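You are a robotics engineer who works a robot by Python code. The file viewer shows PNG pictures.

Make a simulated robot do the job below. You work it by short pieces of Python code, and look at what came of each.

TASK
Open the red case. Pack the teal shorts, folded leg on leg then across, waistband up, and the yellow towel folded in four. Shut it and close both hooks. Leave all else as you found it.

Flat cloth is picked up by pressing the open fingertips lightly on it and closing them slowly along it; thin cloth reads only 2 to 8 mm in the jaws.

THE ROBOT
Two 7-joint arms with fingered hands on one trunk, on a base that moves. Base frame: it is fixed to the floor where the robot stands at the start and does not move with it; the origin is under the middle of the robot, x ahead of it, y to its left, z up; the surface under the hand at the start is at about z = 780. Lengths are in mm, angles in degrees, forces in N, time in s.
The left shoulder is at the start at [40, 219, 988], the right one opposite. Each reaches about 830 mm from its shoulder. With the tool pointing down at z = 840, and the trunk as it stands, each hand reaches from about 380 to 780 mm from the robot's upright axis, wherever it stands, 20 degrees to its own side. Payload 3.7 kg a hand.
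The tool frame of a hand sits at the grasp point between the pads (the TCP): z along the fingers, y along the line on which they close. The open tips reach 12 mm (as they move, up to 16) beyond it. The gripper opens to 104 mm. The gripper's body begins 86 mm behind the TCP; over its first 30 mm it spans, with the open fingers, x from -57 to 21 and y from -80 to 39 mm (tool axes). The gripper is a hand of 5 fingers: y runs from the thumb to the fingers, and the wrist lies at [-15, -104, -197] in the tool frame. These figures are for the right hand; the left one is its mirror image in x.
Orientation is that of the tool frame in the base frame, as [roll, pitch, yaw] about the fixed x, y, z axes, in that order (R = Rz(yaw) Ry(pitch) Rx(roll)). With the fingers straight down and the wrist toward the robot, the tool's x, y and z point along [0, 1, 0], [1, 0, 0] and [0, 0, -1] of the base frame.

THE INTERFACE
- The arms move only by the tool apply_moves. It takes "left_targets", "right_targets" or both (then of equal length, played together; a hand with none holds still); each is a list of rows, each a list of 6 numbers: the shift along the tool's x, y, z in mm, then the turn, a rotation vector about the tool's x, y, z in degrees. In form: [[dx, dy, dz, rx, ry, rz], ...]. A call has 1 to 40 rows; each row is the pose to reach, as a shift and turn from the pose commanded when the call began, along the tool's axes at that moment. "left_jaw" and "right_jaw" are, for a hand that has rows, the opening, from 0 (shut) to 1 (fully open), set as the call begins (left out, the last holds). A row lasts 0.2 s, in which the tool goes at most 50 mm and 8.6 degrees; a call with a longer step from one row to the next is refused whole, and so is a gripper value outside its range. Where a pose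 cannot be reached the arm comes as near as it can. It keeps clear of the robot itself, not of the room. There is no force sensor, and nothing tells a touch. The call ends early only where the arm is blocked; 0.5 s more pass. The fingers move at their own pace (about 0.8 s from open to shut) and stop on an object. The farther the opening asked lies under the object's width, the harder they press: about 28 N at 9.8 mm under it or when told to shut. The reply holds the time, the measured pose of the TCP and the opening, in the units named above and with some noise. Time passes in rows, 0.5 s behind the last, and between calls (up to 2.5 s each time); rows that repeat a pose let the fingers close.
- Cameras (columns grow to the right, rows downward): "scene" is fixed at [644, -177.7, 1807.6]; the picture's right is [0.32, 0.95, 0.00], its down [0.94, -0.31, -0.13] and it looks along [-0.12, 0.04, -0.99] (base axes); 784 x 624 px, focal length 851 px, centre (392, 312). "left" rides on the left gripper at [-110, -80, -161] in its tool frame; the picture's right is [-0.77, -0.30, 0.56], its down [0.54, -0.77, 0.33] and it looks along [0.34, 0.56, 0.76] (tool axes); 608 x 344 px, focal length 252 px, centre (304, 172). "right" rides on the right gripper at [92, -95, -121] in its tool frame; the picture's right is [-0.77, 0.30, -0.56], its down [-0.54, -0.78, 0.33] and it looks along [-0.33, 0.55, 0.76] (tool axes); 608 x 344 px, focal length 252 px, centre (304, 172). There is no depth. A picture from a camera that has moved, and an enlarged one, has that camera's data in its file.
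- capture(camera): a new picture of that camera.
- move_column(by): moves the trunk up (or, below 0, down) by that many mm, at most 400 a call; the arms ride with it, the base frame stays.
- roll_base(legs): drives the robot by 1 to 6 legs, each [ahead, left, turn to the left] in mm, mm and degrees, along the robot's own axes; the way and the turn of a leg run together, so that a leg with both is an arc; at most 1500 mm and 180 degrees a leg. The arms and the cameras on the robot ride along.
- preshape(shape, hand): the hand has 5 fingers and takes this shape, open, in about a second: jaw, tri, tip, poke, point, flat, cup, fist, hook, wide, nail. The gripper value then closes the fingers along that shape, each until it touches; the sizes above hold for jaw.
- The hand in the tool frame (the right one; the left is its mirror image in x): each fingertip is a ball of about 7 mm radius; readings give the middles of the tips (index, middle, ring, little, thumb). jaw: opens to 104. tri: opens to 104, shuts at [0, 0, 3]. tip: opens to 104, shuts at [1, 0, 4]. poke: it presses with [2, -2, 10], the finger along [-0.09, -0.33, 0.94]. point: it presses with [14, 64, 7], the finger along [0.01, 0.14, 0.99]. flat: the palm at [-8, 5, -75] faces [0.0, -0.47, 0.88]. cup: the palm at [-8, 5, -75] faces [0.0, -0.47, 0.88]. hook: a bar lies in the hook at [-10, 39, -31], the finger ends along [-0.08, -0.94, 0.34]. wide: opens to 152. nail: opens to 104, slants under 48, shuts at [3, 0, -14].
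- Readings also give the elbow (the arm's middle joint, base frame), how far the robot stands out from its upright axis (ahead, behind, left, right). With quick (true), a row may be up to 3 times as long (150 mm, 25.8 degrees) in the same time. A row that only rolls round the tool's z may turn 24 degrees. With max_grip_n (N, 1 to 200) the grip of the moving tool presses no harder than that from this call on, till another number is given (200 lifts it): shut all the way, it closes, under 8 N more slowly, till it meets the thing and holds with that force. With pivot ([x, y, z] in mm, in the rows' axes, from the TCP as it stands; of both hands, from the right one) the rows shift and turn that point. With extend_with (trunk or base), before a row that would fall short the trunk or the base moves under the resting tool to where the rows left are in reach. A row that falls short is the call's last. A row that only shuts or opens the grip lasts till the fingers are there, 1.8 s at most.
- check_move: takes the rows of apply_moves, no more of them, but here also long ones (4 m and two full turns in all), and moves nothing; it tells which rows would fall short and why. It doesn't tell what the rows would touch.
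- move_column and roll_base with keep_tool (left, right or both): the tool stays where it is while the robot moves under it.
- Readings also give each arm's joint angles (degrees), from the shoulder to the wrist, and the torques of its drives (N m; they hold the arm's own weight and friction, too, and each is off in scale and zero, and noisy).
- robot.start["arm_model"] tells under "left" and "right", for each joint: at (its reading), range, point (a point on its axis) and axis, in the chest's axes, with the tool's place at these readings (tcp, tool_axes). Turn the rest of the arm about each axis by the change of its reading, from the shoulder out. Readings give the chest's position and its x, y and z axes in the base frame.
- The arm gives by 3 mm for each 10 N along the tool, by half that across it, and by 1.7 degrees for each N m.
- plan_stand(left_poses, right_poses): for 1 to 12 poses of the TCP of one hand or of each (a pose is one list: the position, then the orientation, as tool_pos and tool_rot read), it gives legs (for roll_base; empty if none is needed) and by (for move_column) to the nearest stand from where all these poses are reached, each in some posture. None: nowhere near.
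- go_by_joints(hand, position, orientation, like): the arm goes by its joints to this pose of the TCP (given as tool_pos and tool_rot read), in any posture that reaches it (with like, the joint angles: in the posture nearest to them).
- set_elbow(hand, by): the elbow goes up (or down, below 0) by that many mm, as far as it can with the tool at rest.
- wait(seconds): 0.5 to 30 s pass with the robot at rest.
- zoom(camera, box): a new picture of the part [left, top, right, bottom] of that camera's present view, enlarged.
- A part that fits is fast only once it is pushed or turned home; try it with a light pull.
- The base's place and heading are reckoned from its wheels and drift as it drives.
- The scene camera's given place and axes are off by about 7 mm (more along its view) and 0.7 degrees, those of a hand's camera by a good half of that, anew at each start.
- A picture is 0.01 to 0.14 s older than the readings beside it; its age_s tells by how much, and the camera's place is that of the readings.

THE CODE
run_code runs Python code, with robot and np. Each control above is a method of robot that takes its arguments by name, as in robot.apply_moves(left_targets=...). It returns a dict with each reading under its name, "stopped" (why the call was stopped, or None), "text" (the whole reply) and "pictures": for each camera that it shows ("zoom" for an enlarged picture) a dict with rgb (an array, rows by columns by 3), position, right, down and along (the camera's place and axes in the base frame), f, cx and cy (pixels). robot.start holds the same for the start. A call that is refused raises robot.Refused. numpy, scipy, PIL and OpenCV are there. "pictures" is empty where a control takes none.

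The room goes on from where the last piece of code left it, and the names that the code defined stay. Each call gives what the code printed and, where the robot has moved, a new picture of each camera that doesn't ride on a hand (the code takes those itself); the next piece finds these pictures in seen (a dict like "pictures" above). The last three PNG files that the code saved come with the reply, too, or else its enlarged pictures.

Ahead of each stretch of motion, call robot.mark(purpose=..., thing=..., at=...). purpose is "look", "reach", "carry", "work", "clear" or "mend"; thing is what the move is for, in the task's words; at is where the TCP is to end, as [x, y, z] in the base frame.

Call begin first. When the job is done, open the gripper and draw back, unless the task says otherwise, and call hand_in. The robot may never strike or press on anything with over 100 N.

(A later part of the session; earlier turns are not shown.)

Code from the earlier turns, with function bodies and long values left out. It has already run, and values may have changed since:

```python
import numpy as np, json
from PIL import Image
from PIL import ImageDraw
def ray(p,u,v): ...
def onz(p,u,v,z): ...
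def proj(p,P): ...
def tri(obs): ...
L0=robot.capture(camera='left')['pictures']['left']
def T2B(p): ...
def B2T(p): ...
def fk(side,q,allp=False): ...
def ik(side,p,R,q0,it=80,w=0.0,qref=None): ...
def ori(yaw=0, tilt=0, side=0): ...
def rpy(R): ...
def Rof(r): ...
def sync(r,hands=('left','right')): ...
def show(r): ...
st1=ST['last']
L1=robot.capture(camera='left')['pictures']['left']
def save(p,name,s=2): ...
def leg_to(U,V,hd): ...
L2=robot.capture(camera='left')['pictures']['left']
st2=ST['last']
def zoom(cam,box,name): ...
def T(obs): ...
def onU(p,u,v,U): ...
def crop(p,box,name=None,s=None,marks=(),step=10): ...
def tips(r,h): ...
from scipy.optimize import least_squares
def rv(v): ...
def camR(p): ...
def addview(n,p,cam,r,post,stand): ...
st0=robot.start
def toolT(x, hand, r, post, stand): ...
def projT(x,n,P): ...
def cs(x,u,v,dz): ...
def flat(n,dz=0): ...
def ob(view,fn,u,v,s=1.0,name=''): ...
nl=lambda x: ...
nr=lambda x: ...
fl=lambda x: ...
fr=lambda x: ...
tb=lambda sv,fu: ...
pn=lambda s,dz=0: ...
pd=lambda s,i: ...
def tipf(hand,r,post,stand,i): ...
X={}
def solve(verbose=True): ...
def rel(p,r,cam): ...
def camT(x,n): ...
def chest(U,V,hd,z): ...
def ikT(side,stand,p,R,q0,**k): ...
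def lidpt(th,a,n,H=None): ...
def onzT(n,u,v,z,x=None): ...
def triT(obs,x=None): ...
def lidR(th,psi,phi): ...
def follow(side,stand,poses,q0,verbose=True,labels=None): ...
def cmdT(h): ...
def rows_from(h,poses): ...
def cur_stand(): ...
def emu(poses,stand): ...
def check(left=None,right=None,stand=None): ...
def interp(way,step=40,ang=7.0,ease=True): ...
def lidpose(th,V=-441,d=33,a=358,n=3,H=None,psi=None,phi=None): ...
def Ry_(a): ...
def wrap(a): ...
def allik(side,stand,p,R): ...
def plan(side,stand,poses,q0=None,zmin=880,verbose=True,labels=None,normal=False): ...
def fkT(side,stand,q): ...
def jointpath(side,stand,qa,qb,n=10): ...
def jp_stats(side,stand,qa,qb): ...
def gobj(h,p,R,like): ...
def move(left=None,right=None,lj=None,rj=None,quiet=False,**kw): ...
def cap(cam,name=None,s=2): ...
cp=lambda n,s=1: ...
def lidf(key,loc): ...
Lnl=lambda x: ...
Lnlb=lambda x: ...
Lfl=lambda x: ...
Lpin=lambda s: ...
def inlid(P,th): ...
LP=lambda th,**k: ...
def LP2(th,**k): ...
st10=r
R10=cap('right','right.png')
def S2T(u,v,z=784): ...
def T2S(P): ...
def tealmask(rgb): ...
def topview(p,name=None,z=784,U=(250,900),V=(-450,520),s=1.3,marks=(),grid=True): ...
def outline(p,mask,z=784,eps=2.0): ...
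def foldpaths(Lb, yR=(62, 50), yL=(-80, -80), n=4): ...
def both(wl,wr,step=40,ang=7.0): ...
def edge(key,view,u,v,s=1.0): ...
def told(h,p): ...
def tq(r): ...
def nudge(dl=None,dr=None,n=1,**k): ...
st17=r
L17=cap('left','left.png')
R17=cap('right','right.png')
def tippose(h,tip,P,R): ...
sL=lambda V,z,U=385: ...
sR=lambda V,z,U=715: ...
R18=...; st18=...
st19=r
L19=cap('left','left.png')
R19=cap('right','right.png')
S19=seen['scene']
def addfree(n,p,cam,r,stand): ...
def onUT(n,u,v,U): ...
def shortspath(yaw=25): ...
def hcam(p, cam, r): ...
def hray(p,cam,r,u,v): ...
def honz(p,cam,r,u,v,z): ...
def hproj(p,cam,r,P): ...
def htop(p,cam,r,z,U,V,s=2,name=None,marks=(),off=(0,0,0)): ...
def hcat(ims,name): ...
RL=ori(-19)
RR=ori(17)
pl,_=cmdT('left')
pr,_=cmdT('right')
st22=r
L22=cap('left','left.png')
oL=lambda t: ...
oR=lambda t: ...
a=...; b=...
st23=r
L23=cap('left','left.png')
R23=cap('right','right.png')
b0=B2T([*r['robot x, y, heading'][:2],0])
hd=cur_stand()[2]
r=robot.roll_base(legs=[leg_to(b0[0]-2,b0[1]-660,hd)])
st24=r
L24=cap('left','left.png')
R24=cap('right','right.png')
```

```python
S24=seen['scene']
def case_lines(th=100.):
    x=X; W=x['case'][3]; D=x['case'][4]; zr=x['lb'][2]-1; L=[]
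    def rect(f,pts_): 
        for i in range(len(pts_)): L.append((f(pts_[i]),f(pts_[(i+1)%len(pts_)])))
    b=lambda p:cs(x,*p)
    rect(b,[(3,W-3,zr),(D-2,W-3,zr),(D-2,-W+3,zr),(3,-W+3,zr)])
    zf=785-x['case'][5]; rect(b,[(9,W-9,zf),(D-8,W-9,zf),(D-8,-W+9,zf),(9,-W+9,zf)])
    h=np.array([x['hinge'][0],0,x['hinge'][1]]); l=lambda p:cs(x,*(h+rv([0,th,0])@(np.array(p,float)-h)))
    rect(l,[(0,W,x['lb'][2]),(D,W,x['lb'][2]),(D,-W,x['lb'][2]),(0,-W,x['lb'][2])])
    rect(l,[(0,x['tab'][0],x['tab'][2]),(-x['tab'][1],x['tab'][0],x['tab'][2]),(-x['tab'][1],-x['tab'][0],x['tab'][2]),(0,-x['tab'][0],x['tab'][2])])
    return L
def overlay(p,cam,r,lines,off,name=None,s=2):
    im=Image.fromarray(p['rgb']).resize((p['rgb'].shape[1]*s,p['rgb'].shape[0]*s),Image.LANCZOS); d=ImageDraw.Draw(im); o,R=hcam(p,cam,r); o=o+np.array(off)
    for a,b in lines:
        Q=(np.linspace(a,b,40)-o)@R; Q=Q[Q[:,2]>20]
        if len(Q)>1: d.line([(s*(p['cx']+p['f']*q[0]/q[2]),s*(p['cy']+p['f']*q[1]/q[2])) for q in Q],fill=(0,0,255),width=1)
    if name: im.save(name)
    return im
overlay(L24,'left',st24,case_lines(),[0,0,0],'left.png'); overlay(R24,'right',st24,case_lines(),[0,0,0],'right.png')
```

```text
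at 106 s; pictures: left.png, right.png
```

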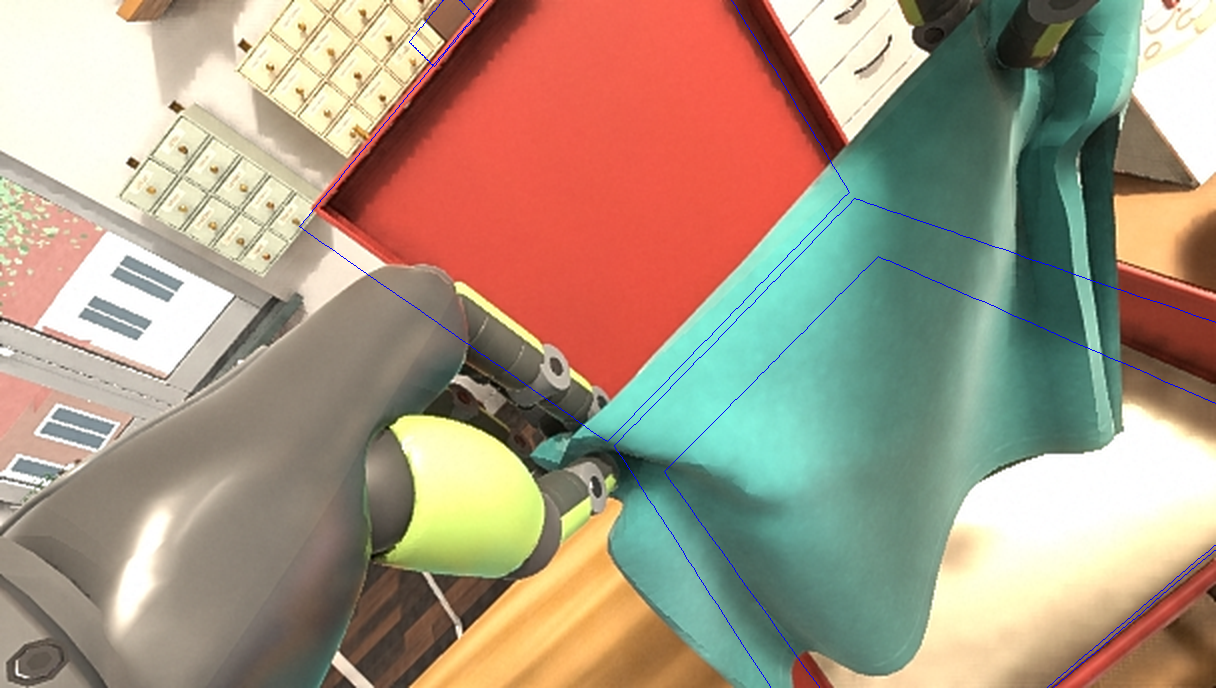

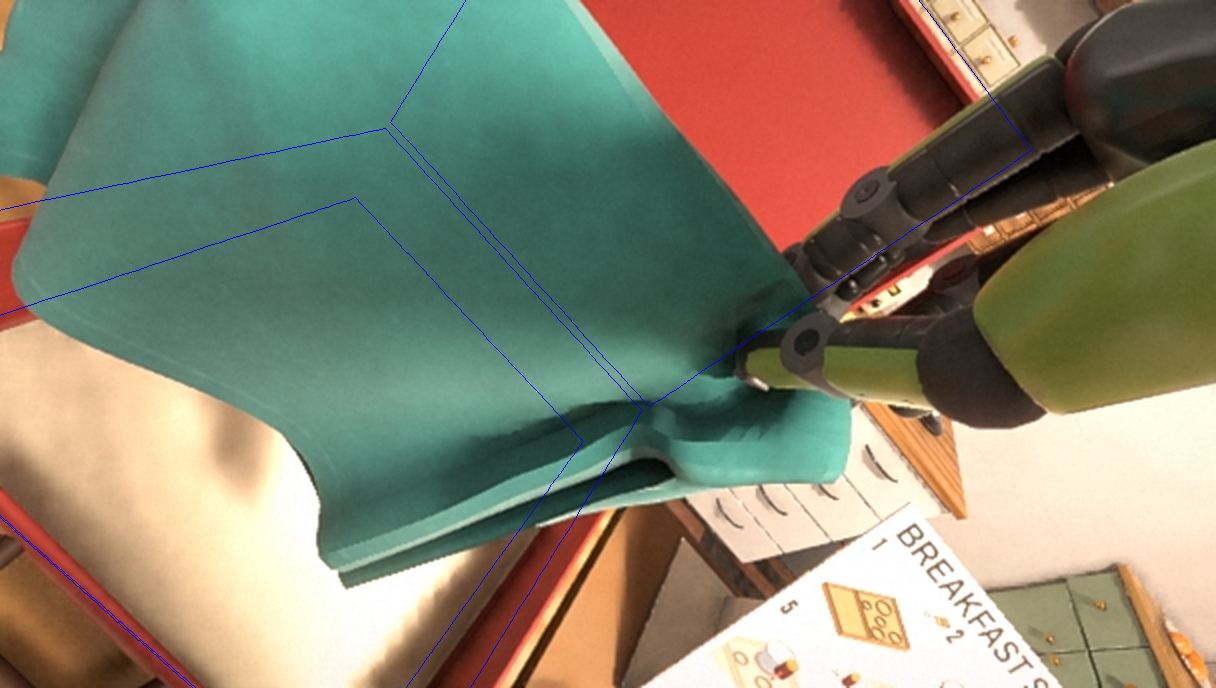

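```python
def CL(th=100.):
    x=X; W=x['case'][3]; D=x['case'][4]; zr=x['lb'][2]-1; zf=785-x['case'][5]; b=lambda *p:cs(x,*p)
    h=np.array([x['hinge'][0],0,x['hinge'][1]]); l=lambda *p:cs(x,*(h+rv([0,th,0])@(np.array(p,float)-h))); zb=x['lb'][2]
    return dict(lidtop=(l(0,W,zb),l(0,-W,zb)),lidL=(l(0,W,zb),l(D,W,zb)),lidR=(l(0,-W,zb),l(D,-W,zb)),
      rimR=(b(3,-W+2,zr),b(D,-W+2,zr)),rimL=(b(3,W-2,zr),b(D,W-2,zr)),rimFi=(b(8,W,zr),b(8,-W,zr)),rimFo=(b(2,W,zr),b(2,-W,zr)),rimBi=(b(D-7,W,zr),b(D-7,-W,zr)),
      flR=(b(9,-W+9,zf),b(D,-W+9,zf)),flL=(b(9,W-9,zf),b(D,W-9,zf)),flB=(b(D-8,W,zf),b(D-8,-W,zf)),
      tnear=(np.array([x['tnear'][0]+x['tnear'][1]*-600,-600,x['zt'][0]]),np.array([x['tnear'][0]+x['tnear'][1]*400,400,x['zt'][0]])),
      tfar=(np.array([x['tfar'][0]+x['tfar'][1]*-600,-600,x['zt'][0]]),np.array([x['tfar'][0]+x['tfar'][1]*400,400,x['zt'][0]])),
      tleft=(S2T(691.5,95.5,x['zt'][0]),S2T(722.5,586.5,x['zt'][0])))
def fitoff(p,cam,r,obs,sc=2,prior=(0,0,0),sz=3,lines=None):
    L=lines or CL(); tcp=B2T(r[cam+'_tool_pos']); o0,R0c=hcam(p,cam,r)
    def res(v):
        Rz=rv(v[3:6]); o=tcp+Rz@(o0-tcp)+v[:3]; R=Rz@R0c; out=[]
        for k,u,w in obs:
            d=R@np.array([(u/sc-p['cx'])/p['f'],(w/sc-p['cy'])/p['f'],1]); d/=np.linalg.norm(d)
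            if isinstance(k,str):
                a,b=L[k]; n=np.cross(d,b-a); out.append(n@(a-o)/np.linalg.norm(n)/1.5)
            else: out+=list(np.cross(np.array(k)-o,d)/1.5)
        return np.r_[out,(v[:3]-prior)/np.array([30,30,sz]),v[3:5]/.4,v[5]/1.5]
    s=least_squares(res,np.r_[prior,0,0,0],loss='soft_l1'); print(cam,'offset',s.x,'res',np.round(res(s.x)[:-6]*1.5,1)); return s.x
oL24=fitoff(L24,'left',st24,[('lidtop',313,207),('lidL',313,207),('lidtop',487,0),('lidL',385,262),('lidR',765,0),('lidR',848,146),('rimR',1120,262),('rimR',1216,290),('flR',1125,345),('flR',1216,385),('rimFi',1058,688),('rimFi',1216,560),('flL',808,652),('flL',833,688)])
oR24=fitoff(R24,'right',st24,[('lidtop',905,0),('lidtop',972,100),('lidR',850,315),('lidR',975,232),('rimR',615,510),('rimR',492,688),('flR',535,528),('flR',420,688),('rimFi',0,490),('rimFi',203,688),('rimL',0,222),('flL',0,330),('flL',38,320)],prior=(0,0,3))
print(S2T(104,308,915),S2T(92,365,915),S2T(40,288,915),S2T(10,372,915))
```

```text
left offset [ 3.1 12.1 -4.2 -0.1 -0.5  1.1] res [-0.4  0.7 -0.7 -0.5  0.3 -0.6 -2.9 -4.2 -0.   0.7 -0.2  0.1  0.9  1.4]
right offset [ 1.8 14.1  2.9 -0.5 -0.6  2.4] res [ 0.3 -2.2  2.7 -1.2 -8.9 -1.3  3.5  0.7 -0.5  0.6  2.2  0.2 -0.8]
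[ 541.3 -289.5  915. ] [ 601.7 -301.2  915. ] [ 518.  -358.4  915. ] [ 606.9 -387.9  915. ]
at 106 s; pictures: none, as the robot has not moved
```

```python
OFFS={'left':np.array([3,13,-3.]),'right':np.array([2,16,3.])}
pl,_=cmdT('left'); pr,_=cmdT('right'); print(pl+OFFS['left'],pr+OFFS['right'])
VL=pl[1]+OFFS['left'][1]-22; VR=pr[1]+OFFS['right'][1]-22
def pair(u,z,t,dv=0): return (told('left',[u,VL+dv,z]),oL(t)),(told('right',[u,VR+dv,z]),oR(t))
def pairs(lst,step=30,**k):
    W=[pair(*x) for x in lst]; return both([w[0] for w in W],[w[1] for w in W],step=step,**k)
a,b=pairs([(700,1140,18),(755,1120,23),(772,1075,25),(793,1040,25)])
a2=[pair(*x)[0] for x in [(780,1014,24),(728,986,20),(686,956,16),(648,926,10),(610,886,4),(580,846,-3),(566,815,-8)]]
b2=[pair(*x)[1] for x in [(780,1014,24),(728,986,20),(686,956,16),(648,926,10),(610,886,4),(580,846,-3),(566,815,-8)]]
c=check(left=a+a2,right=b+b2)
if 'every' in c['text']:
    r=move(left=a,right=b); st25=r
    L25=cap('left','left.png');R25=cap('right','right.png'); zoom('scene',[0,400,240,624],'z1.png')
```

```text
[ 592.2 -335.3 1139.2] [ 599.1 -535.5 1141.4]
every row is in reach
left fingertips at the last pose, as now bent (base frame): [[426.0, -535.0, 811.0], [441.0, -523.0, 812.0], [444.0, -503.0, 818.0], [483.0, -514.0, 825.0], [422.0, -519.0, 818.0]]
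right fingertips at the last pose, as now bent (base frame): [[372.0, -712.0, 806.0], [368.0, -725.0, 806.0], [364.0, -746.0, 811.0], [368.0, -760.0, 823.0], [355.0, -714.0, 810.0]]
t 110.1 stopped: None | base [-91.2, -434.9, -18.1] T [  43.8 -442.2] chest z 1087.5
  left T [ 789.4 -371.9 1043.4] rpyT [154.9  -0.2  71. ] w 3.6 q [ 92.2  20.1 -74.   59.6  58.1 -47.6  27.2] elbowT [ 390.5 -135.  1104.9]
  right T [ 791.  -575.5 1036.9] rpyT [154.9  -0.1 106.8] w 0.0 q [ 95.4  26.  -82.4  60.4  66.5 -42.2  25.6] elbowT [ 371.2 -784.7 1118.1]
   err left [-0.6 -1.6  0.4] w 3.6
   err right [-0.  -2.  -0.1] w 0.0
at 112 s; pictures: scene, left.png, right.png, z1.png
```

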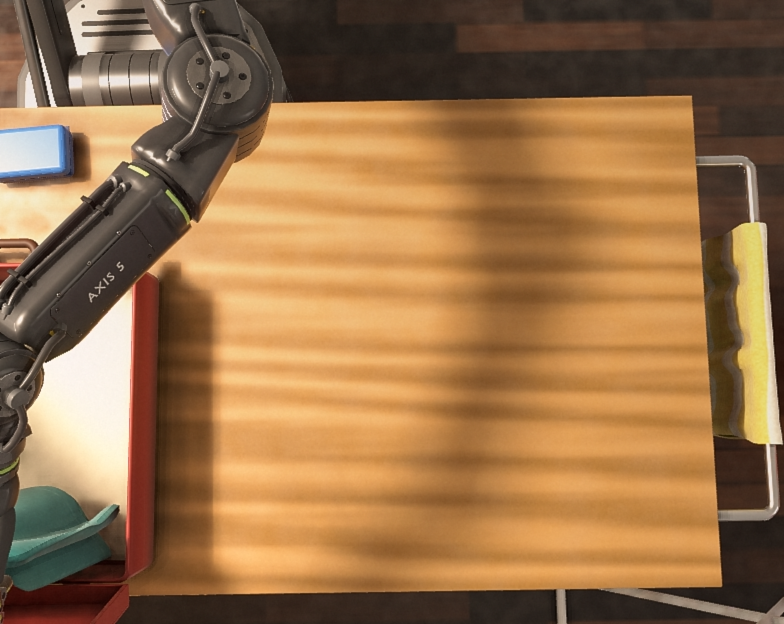

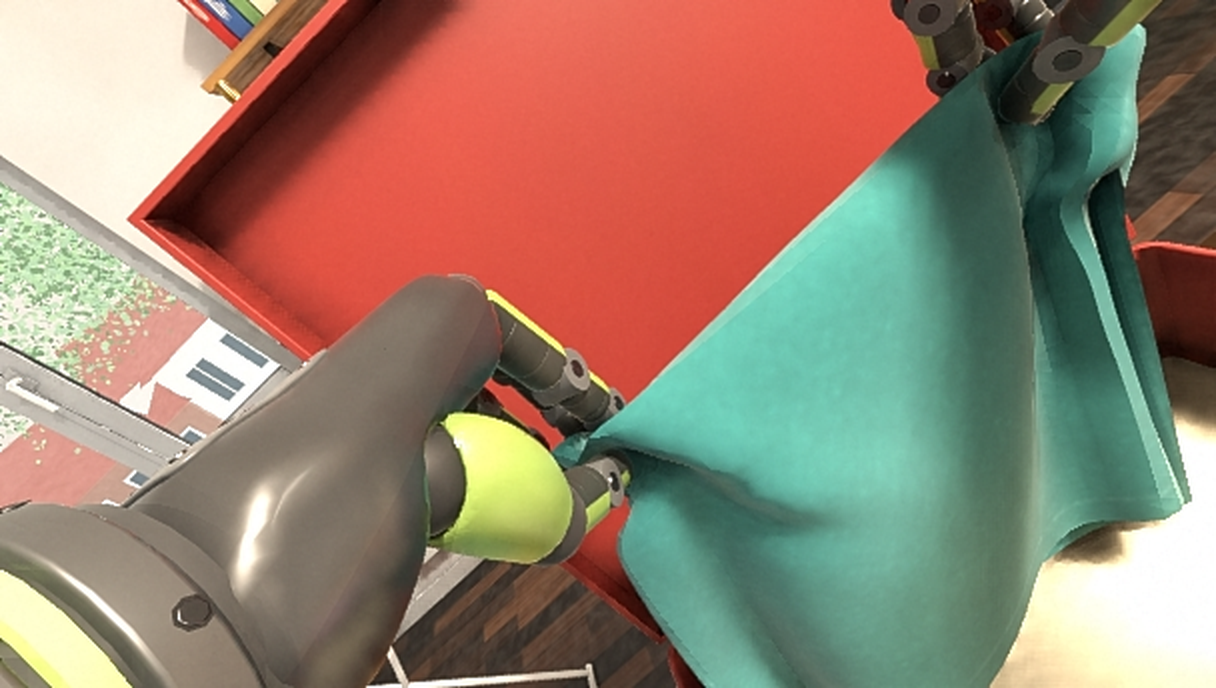

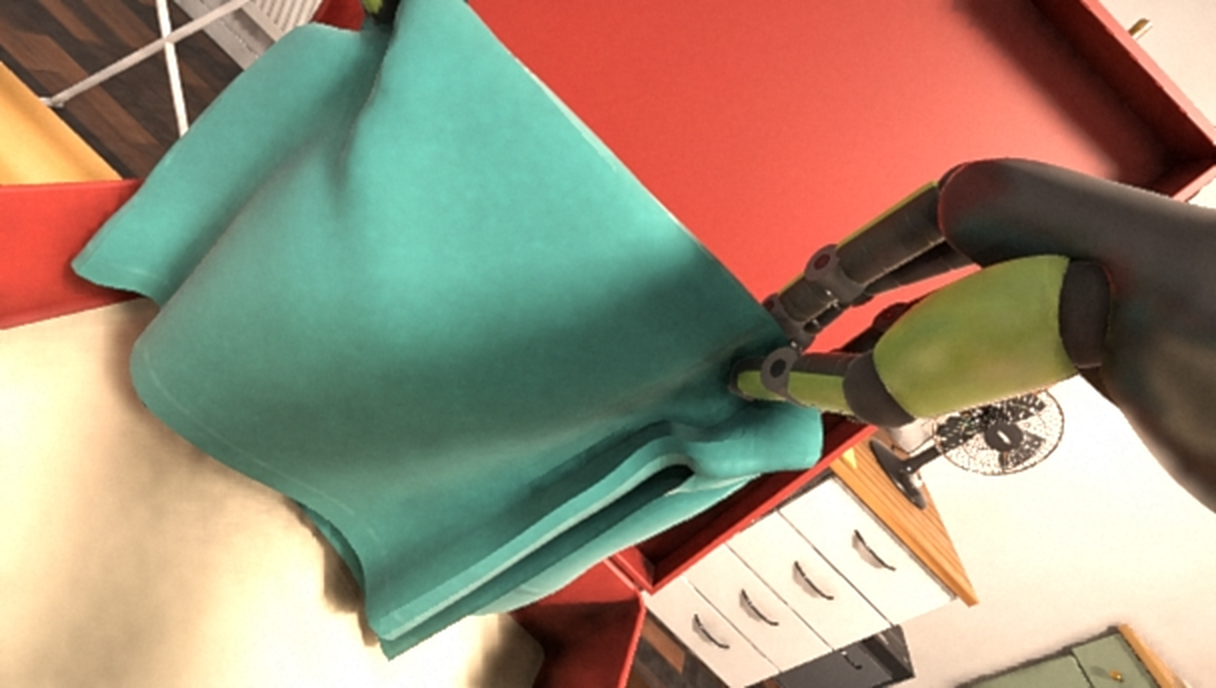

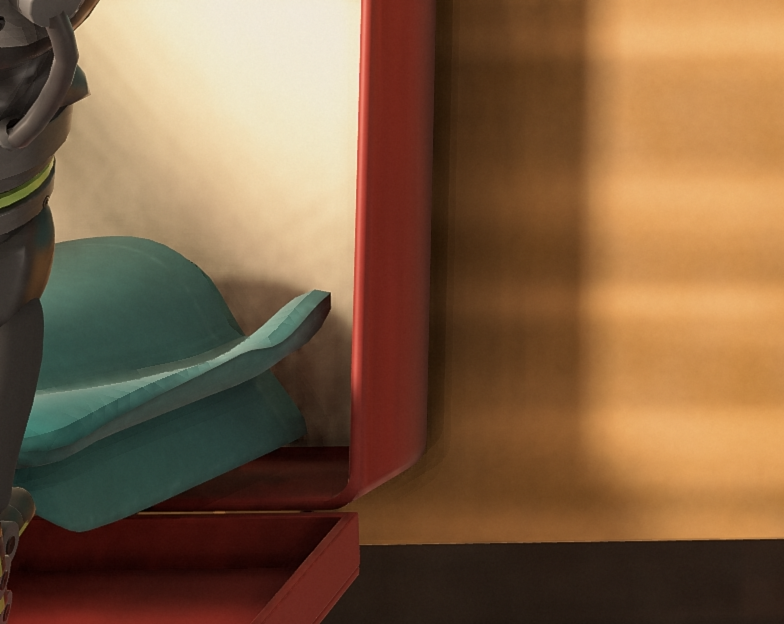

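```python
a,b=pairs([(795,1026,25),(780,1014,24),(728,990,20),(686,958,16),(648,926,10)],step=24)
r=move(left=a,right=b); st26=r
L26=cap('left','left.png');R26=cap('right','right.png'); zoom('scene',[0,300,330,624],'z1.png')
```

```text
t 115.5 stopped: None | base [-91.2, -434.9, -18.1] T [  43.8 -442.2] chest z 1087.0
  left T [ 644.3 -372.5  929.3] rpyT [169.9   0.1  70.9] w 3.4 q [ 85.2  33.6 -79.8  95.4  52.9 -63.9  48.6] elbowT [ 361.7  -66.3 1068.2]
  right T [ 645.7 -575.1  922.6] rpyT [169.9  -0.4 106.8] w 0.0 q [ 91.1  41.2 -89.2  96.5  58.1 -55.5  48.1] elbowT [ 330.  -857.7 1092.8]
   err left [-0.7 -2.1  0.3] w 3.4
   err right [-0.3 -1.7 -0.4] w 0.0
at 116 s; pictures: scene, left.png, right.png, z1.png
```

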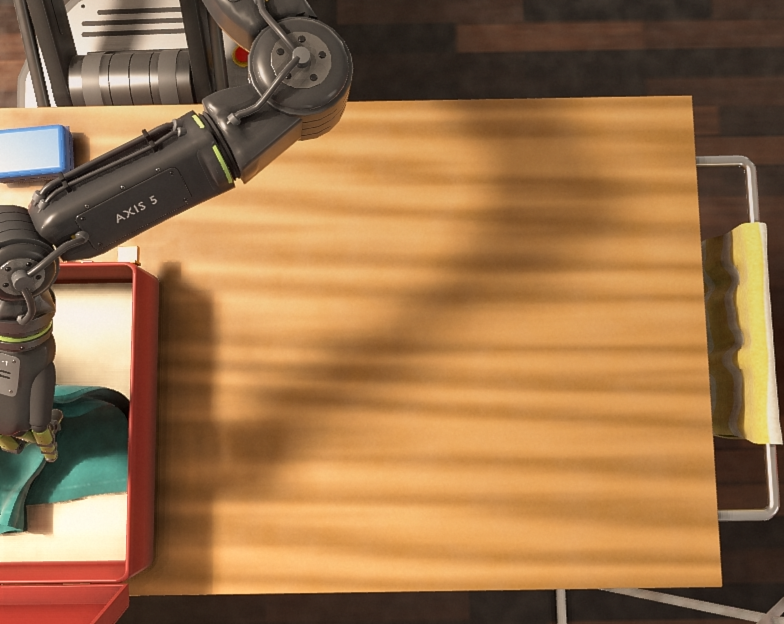

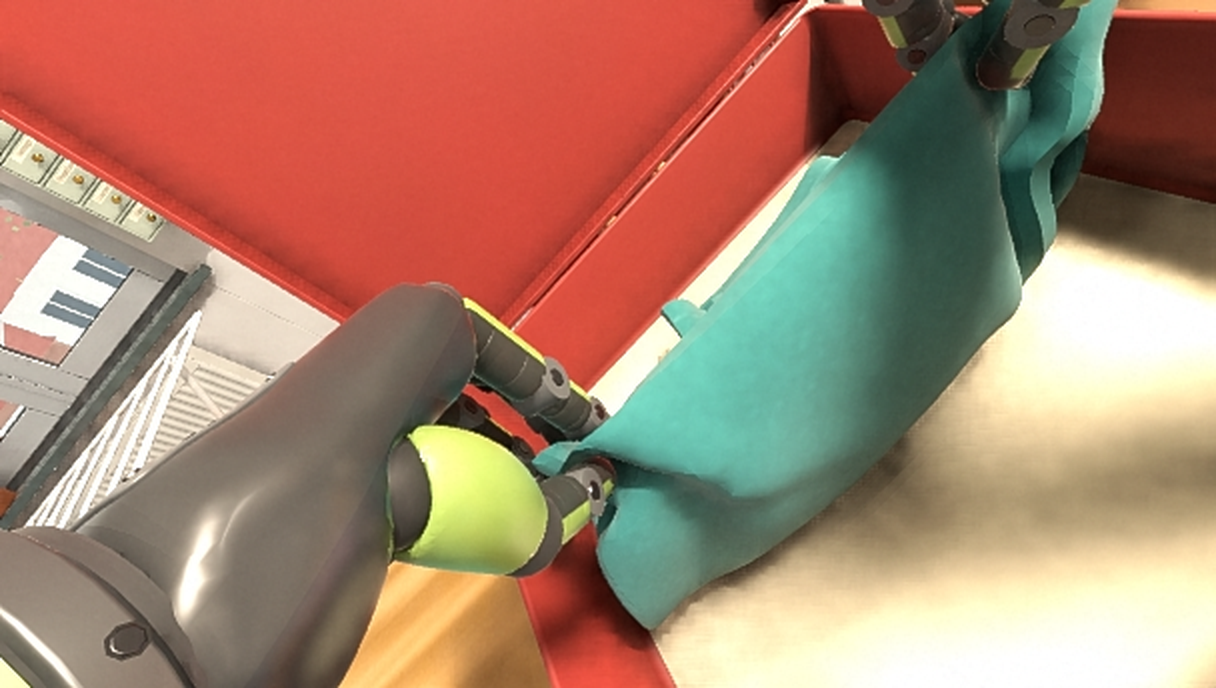

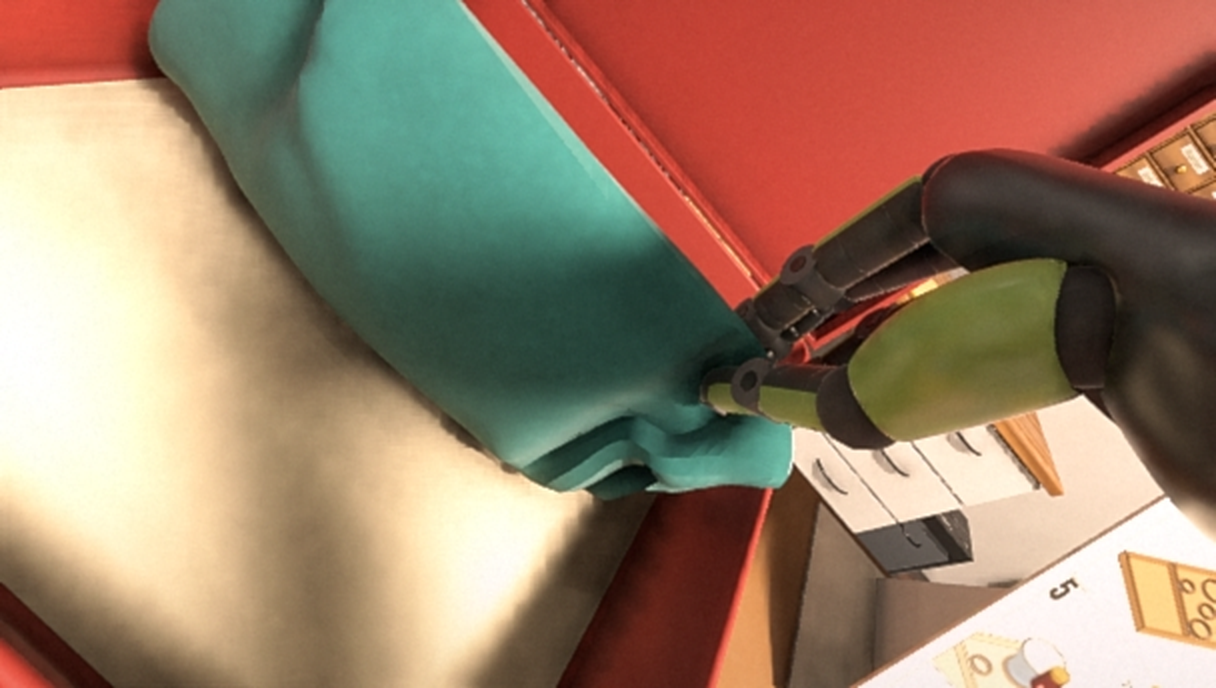

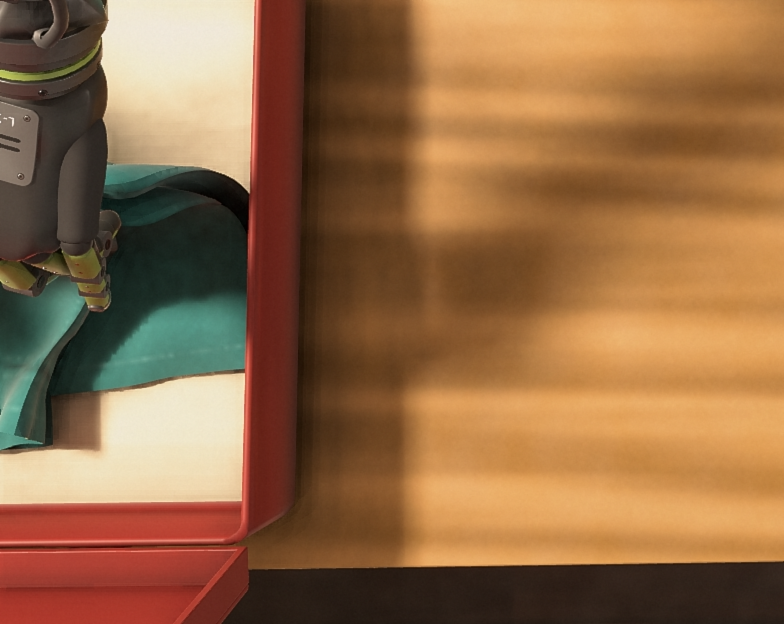

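```python
a,b=pairs([(610,886,3),(578,848,-4),(556,822,-8),(553,816,-8)],step=24)
c=check(left=a,right=b)
r=move(left=a,right=b); st27=r
L27=cap('left','left.png');R27=cap('right','right.png'); zoom('scene',[0,250,330,600],'z1.png')
```

```text
every row is in reach
left fingertips at the last pose, as now bent (base frame): [[414.0, -530.0, 812.0], [429.0, -519.0, 813.0], [430.0, -499.0, 819.0], [471.0, -510.0, 826.0], [409.0, -515.0, 819.0]]
right fingertips at the last pose, as now bent (base frame): [[360.0, -708.0, 807.0], [356.0, -721.0, 807.0], [352.0, -742.0, 812.0], [356.0, -756.0, 824.0], [343.0, -710.0, 811.0]]
t 117.9 stopped: None | base [-91.2, -434.9, -18.1] T [  43.8 -442.2] chest z 1085.1
  left T [ 549.7 -372.6  820.5] rpyT [-172.1    0.1   70.8] w 3.4 q [ 78.9  33.6 -85.6 102.5  57.5 -71.9  53.7] elbowT [ 357.4  -66.5 1034. ]
  right T [ 550.5 -574.1  813.6] rpyT [-172.2    0.   106.8] w 0.0 q [ 85.   41.6 -94.8 104.2  61.3 -63.6  52.5] elbowT [ 327.6 -859.2 1061.8]
   err left [-0.3 -2.2  1.5] w 3.4
   err right [-0.5 -0.6  0.6] w 0.0
at 118 s; pictures: scene, left.png, right.png, z1.png
```

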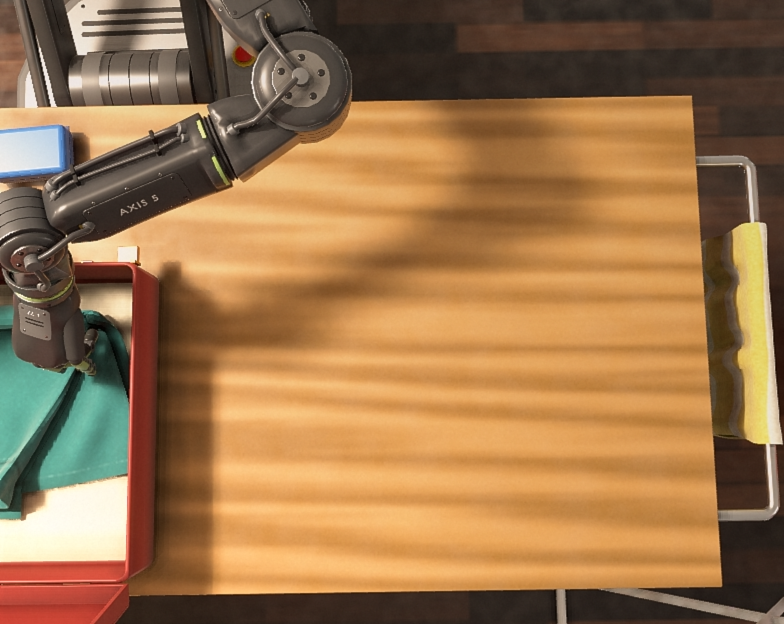

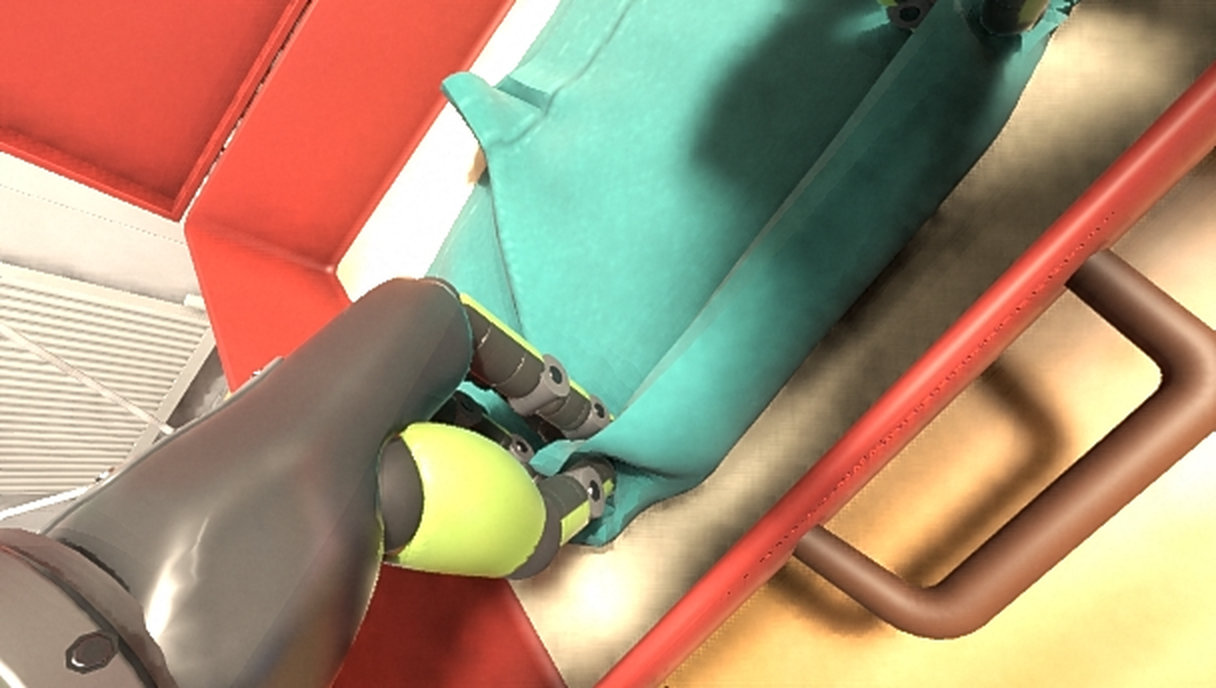

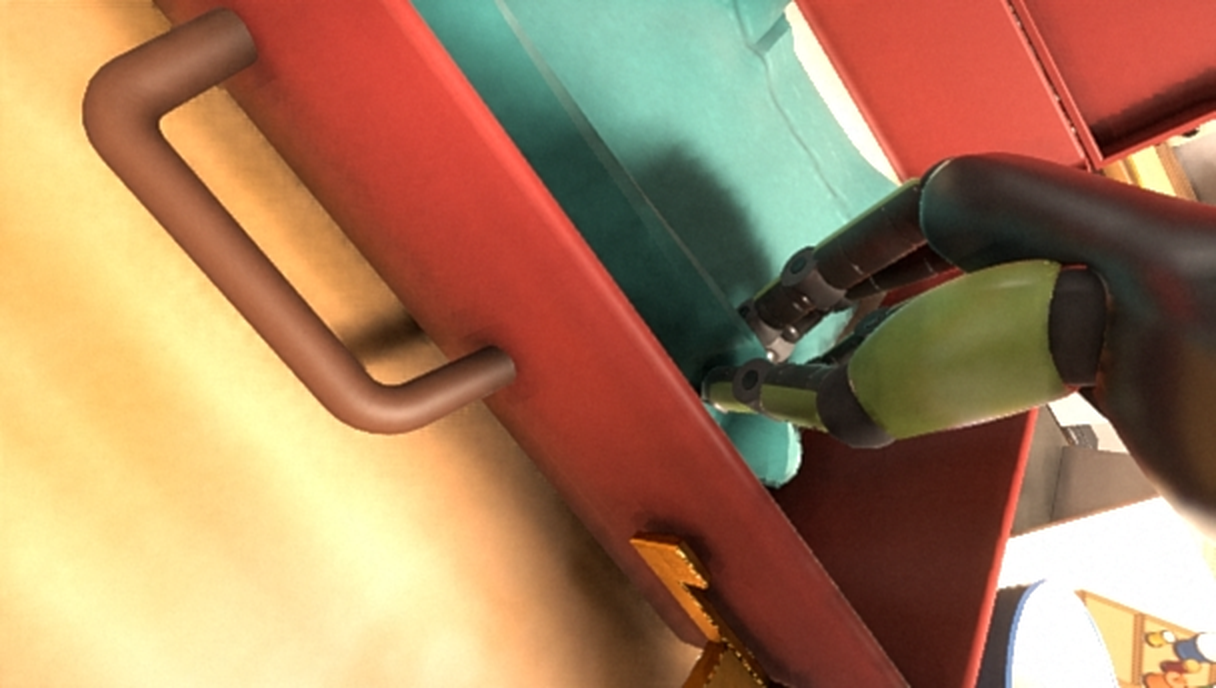

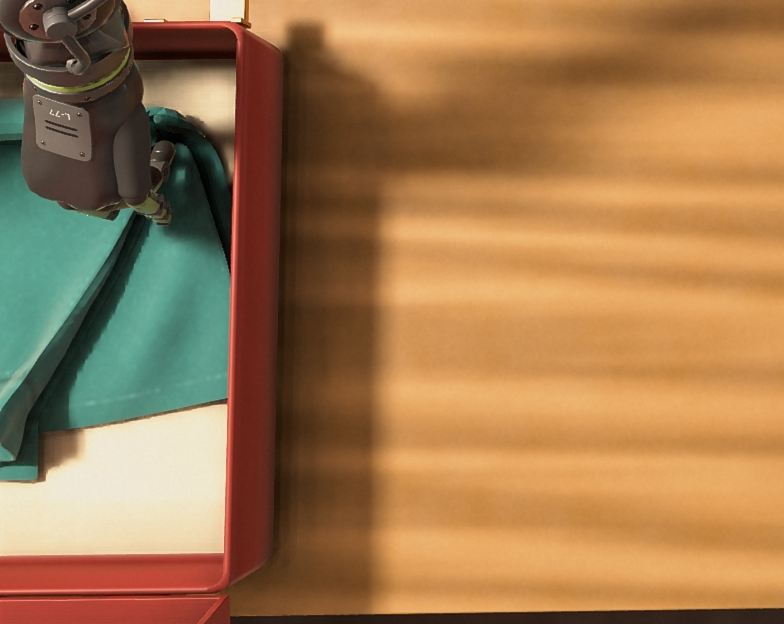

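```python
robot.mark(purpose='clear',thing='teal shorts',at=list(T2B([560,-455,960])))
W=[pair(*x) for x in [(552,817,-8),(550,822,-8),(550,840,-8),(552,875,-6),(552,915,-3),(545,950,0),(540,965,0)]]
r=move(left=[w[0] for w in W],right=[w[1] for w in W],lj=0.4,rj=0.4); st28=r
L28=cap('left','left.png');R28=cap('right','right.png')
kw=dict(U=(460,850),V=(-650,-250),s=2)
hcat([htop(L28,'left',st28,793,off=OFFS['left'],**kw),htop(R28,'right',st28,793,off=OFFS['right'],**kw)],'top.png')
```

```text
t 119.9 stopped: None | base [-91.2, -434.9, -18.1] T [  43.8 -442.2] chest z 1085.3
  left T [ 537.1 -371.5  968.2] rpyT [-179.9   -0.1   71. ] w 41.2 q [ 92.1  36.7 -76.9 111.3  66.  -81.9  56. ] elbowT [ 353.7  -51.1 1100. ]
  right T [ 538.1 -575.2  961.9] rpyT [-179.9   -0.   107.1] w 42.3 q [ 98.6  46.4 -86.2 113.2  70.8 -73.1  52.3] elbowT [ 307.6 -879.4 1122. ]
   err left [ 0.1 -1.2  0.2] w 41.2
   err right [ 0.1 -1.7 -0.1] w 42.3
at 120 s; pictures: scene, left.png, right.png, top.png
```

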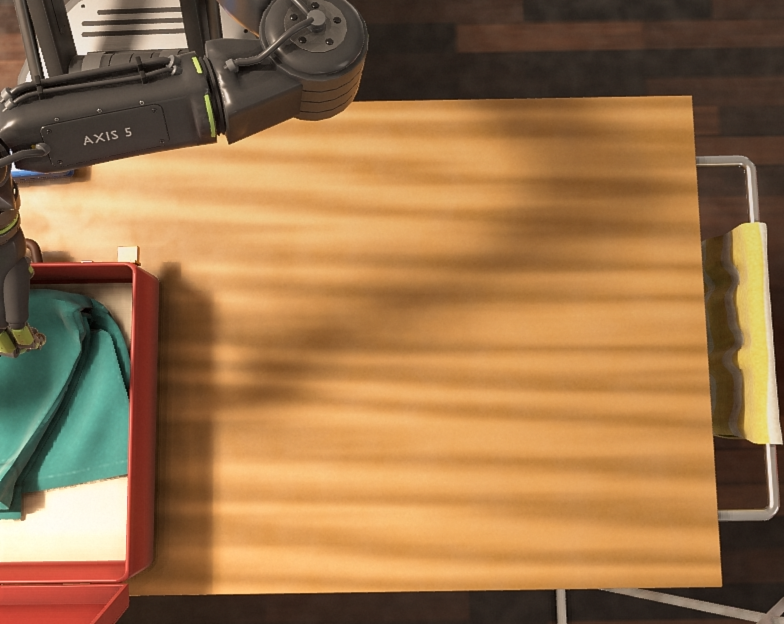

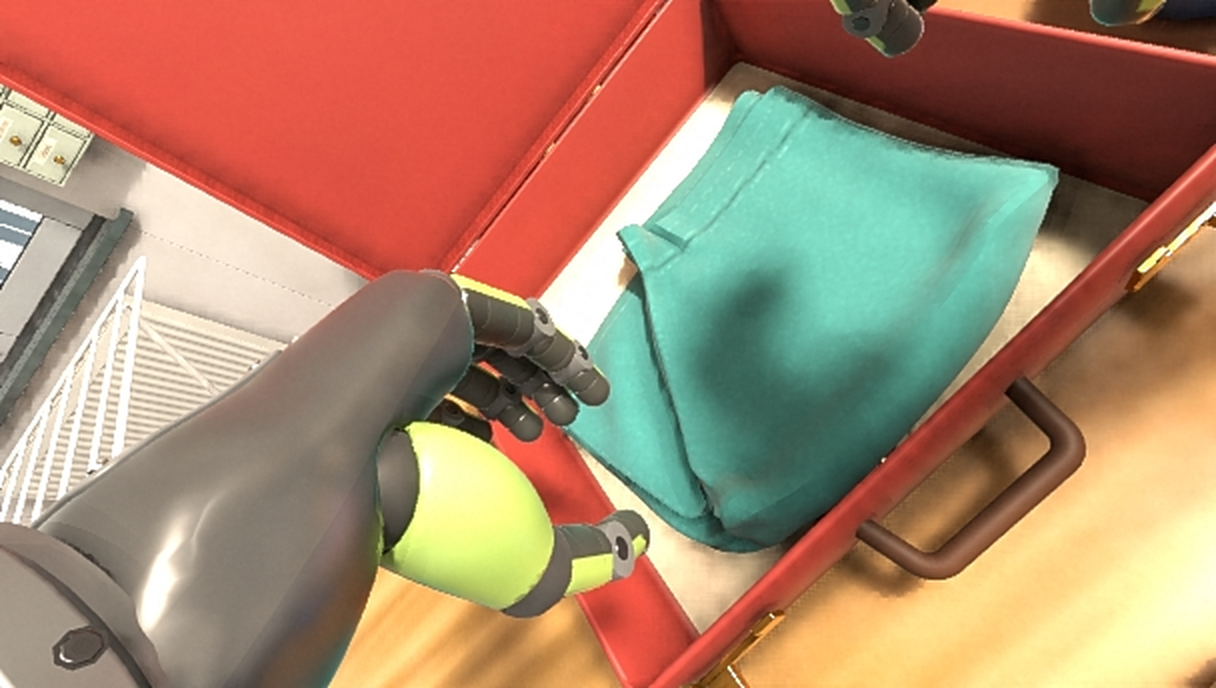

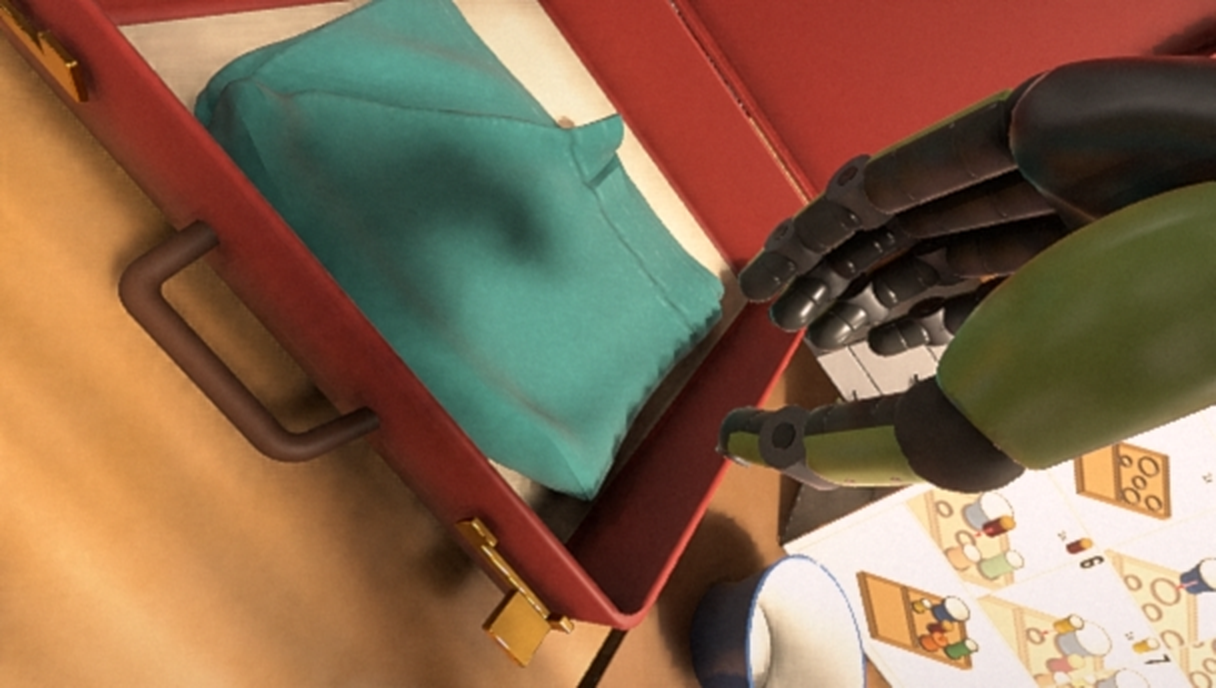

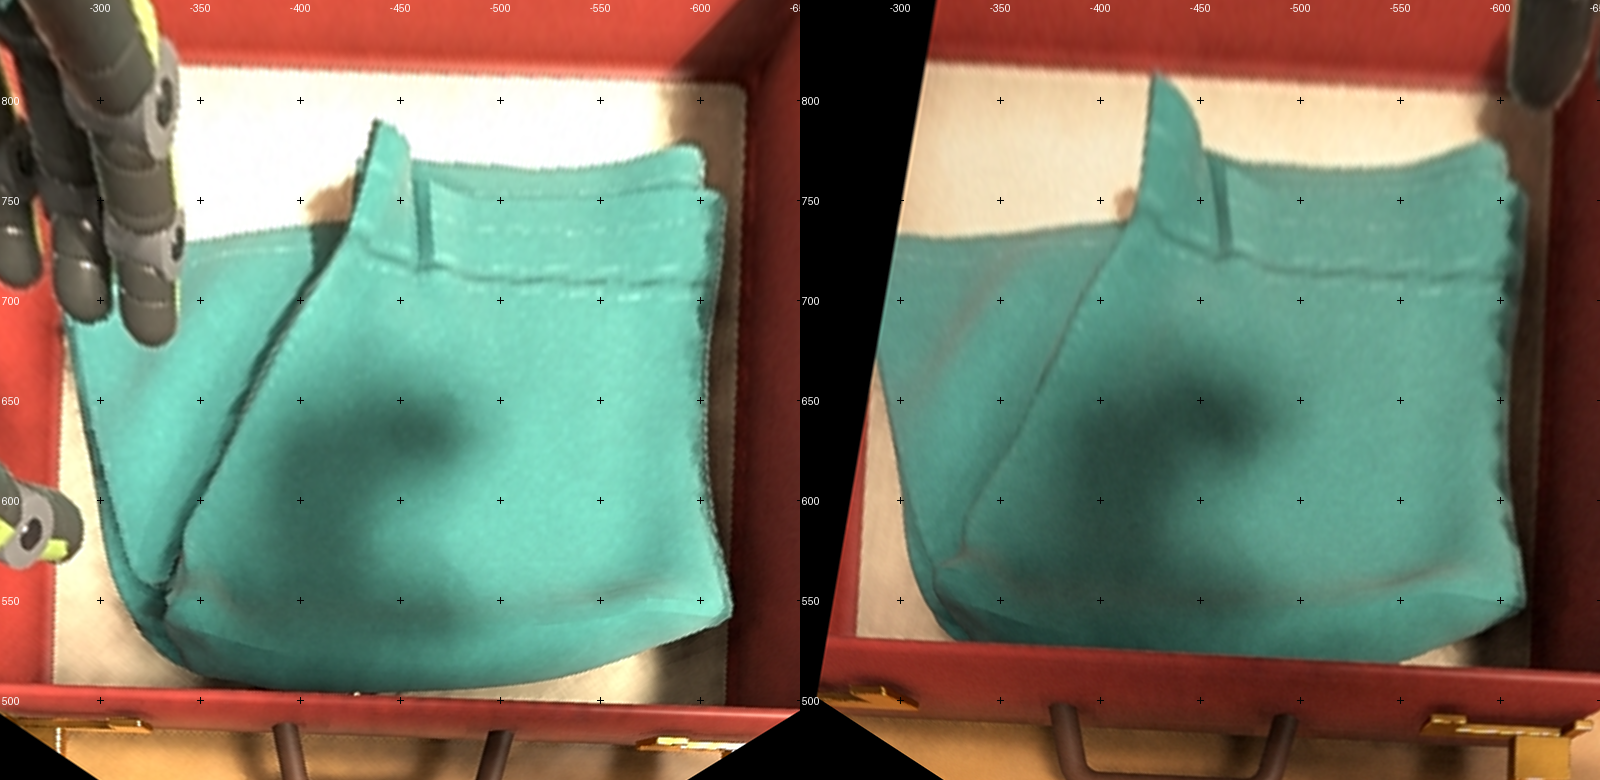

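```python
def htri(obs):
    A=np.zeros((3,3));b=np.zeros(3);L=[]
    for p,cam,r,off,u,v in obs:
        if cam=='scene':
            o,R=camT(X,'S'); d=R@np.array([(u-p['cx'])/p['f'],(v-p['cy'])/p['f'],1]); d/=np.linalg.norm(d)
        else: o,d=hray(p,cam,r,u,v); o=o+np.array(off)
        M=np.eye(3)-np.outer(d,d);A+=M;b+=M@o;L.append((o,d))
    P=np.linalg.solve(A,b); return P,np.round([np.linalg.norm(np.cross(P-o,d)) for o,d in L],1)
print('rack corner',htri([(R10,'right',st10,(0,10,3),150,44),(L23,'left',st23,(-5,8,0),331,97),(R23,'right',st23,(-11,16,3),380,75)]))
zc=htri([(R10,'right',st10,(0,10,3),150,44),(L23,'left',st23,(-5,8,0),331,97)])[0][2]
print('rack near bar',[honz(L22,'left',st22,u/2,v/2,zc).round() for u,v in ((420,0),(210,300),(0,570))],[honz(L2,'left',st2,u/2,v/2,zc).round() for u,v in ((408,120),)],[honz(L0,'left',st0,u/2,v/2,zc).round() for u,v in ((340,0),(130,220))])
print('armchair leg on floor',honz(L19,'left',st19,440,309,0),honz(L23,'left',st23,249,321,0),honz(R19,'right',st19,308,162,0))
print('rail near bend',htri([(S19,'scene',None,None,749,162),(L19,'left',st19,(-3,3,-2),732/2,462/2),(L17,'left',st17,(-3,3,-2),728/2,610/2)]))
print('rail far bend',htri([(S19,'scene',None,None,773,513),(R17,'right',st17,(-14,15,4),655/2,165/2),(L1,'left',st1,(3,-2,-1),640/2,212/2)]))
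Zr=zoom('scene',[670,140,784,300],'z1.png'); Zr2=zoom('scene',[670,390,784,540],'z2.png'); print(Zr['f'],Zr['cx'],Zr['cy'],Zr2['f'],Zr2['cx'],Zr2['cy'])
```

```text
rack corner (array([1317. ,   74.1,  935.5]), array([130. , 173.7,  73. ]))
rack near bar [array([1194.,  151.,  893.]), array([1206.,  616.,  893.]), array([1308., 1246.,  893.])] [array([1969.,  298.,  893.])] [array([1208.,  679.,  893.]), array([1232., 1483.,  893.])]
armchair leg on floor [442.8 895.3   0. ] [1411.6 1340.2    0. ] [1765.8 1760.1    0. ]
rail near bend (array([360.3, 465.2, 779.2]), array([0.1, 1.8, 1.8]))
rail far bend (array([793.8, 466. , 761. ]), array([4.6, 7.4, 3.2]))
3319.4 -744.8 670.8 3540.7 -846.7 -324.5
at 120 s; pictures: z1.png, z2.png
```

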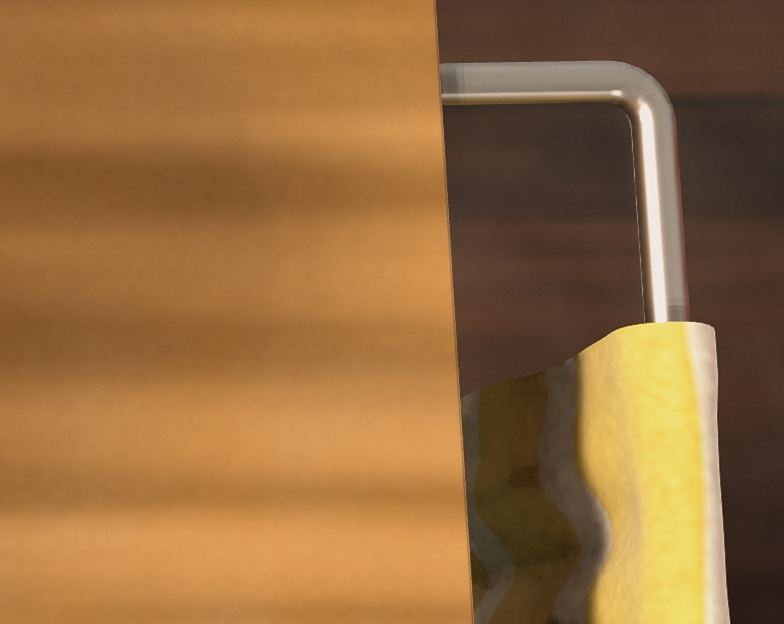

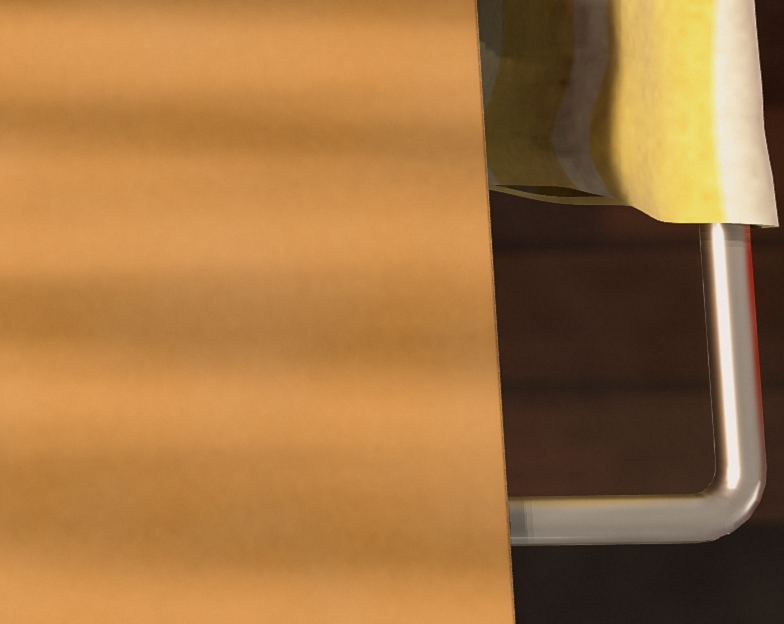

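```python
print('board far end',htri([(L0,'left',st0,(0,0,0),238/2,300/2),(R19,'right',st19,(-14,15,4),665/2,150/2),(R18,'right',st18,(-14,15,4),648/2,118/2)]))
for z in (800,900): print(z,'board edge L0',[honz(L0,'left',st0,u/2,v/2,z).round() for u,v in ((235,310),(200,420),(20,570))])
print('red lower edge L19',[honz(L19,'left',st19,u/2,v/2,z).round() for u,v in ((300,680),) for z in (400,600,800)])
def towelposes(yR=75,yL=-80):
    R_=[(np.array([682,468,768.]),ori(yR)),(np.array([682,468,1030.]),ori(yR)),(np.array([682,330,1020.]),ori(yR))]
    L_=[(np.array([468,468,768.]),ori(yL)),(np.array([468,468,1030.]),ori(yL)),(np.array([468,330,1020.]),ori(yL))]
    return L_,R_
res=[]
for yR,yL in ((80,-80),(70,-70),(80,80),(90,90)):
  L_,R_=towelposes(yR,yL)
  for hd in (15,25,35,45,55):
    for U,V in ((10,265),(35,220),(-10,320),(60,170),(-10,400)):
        for z in (1085,):
            st=(U,V,hd,z)
            a=plan('right',st,R_,verbose=False,normal=True,zmin=900)
            if a is None: continue
            b=plan('left',st,L_,verbose=False,normal=True)
            if b is None: continue
            res.append((round(min(a['margin'],b['margin'])),yR,yL,hd,U,V,z,round(a['Q'][:,3].min()),round(b['Q'][:,3].min()),round(a['margin']),round(b['margin'])))
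res.sort(reverse=True)
for x in res: print(x)
```

```text
board far end (array([1026.1, 1163.3,  757.9]), array([45.1, 13. , 35.3]))
800 board edge L0 [array([ 886., 1022.,  800.]), array([ 709., 1026.,  800.]), array([ 553., 1732.,  800.])]
900 board edge L0 [array([724., 689., 900.]), array([617., 692., 900.]), array([ 521., 1122.,  900.])]
red lower edge L19 [array([1341.,  569.,  400.]), array([1005.,  526.,  600.]), array([669., 483., 800.])]
(27, 80, -80, 35, 60, 170, 1085, 33, 57, 37, 27)
(26, 70, -70, 35, 60, 170, 1085, 43, 64, 40, 26)
(25, 70, -70, 25, 10, 265, 1085, 14, 70, 25, 27)
(24, 70, -70, 35, 35, 220, 1085, 48, 61, 40, 24)
at 120 s; pictures: none, as the robot has not moved
```

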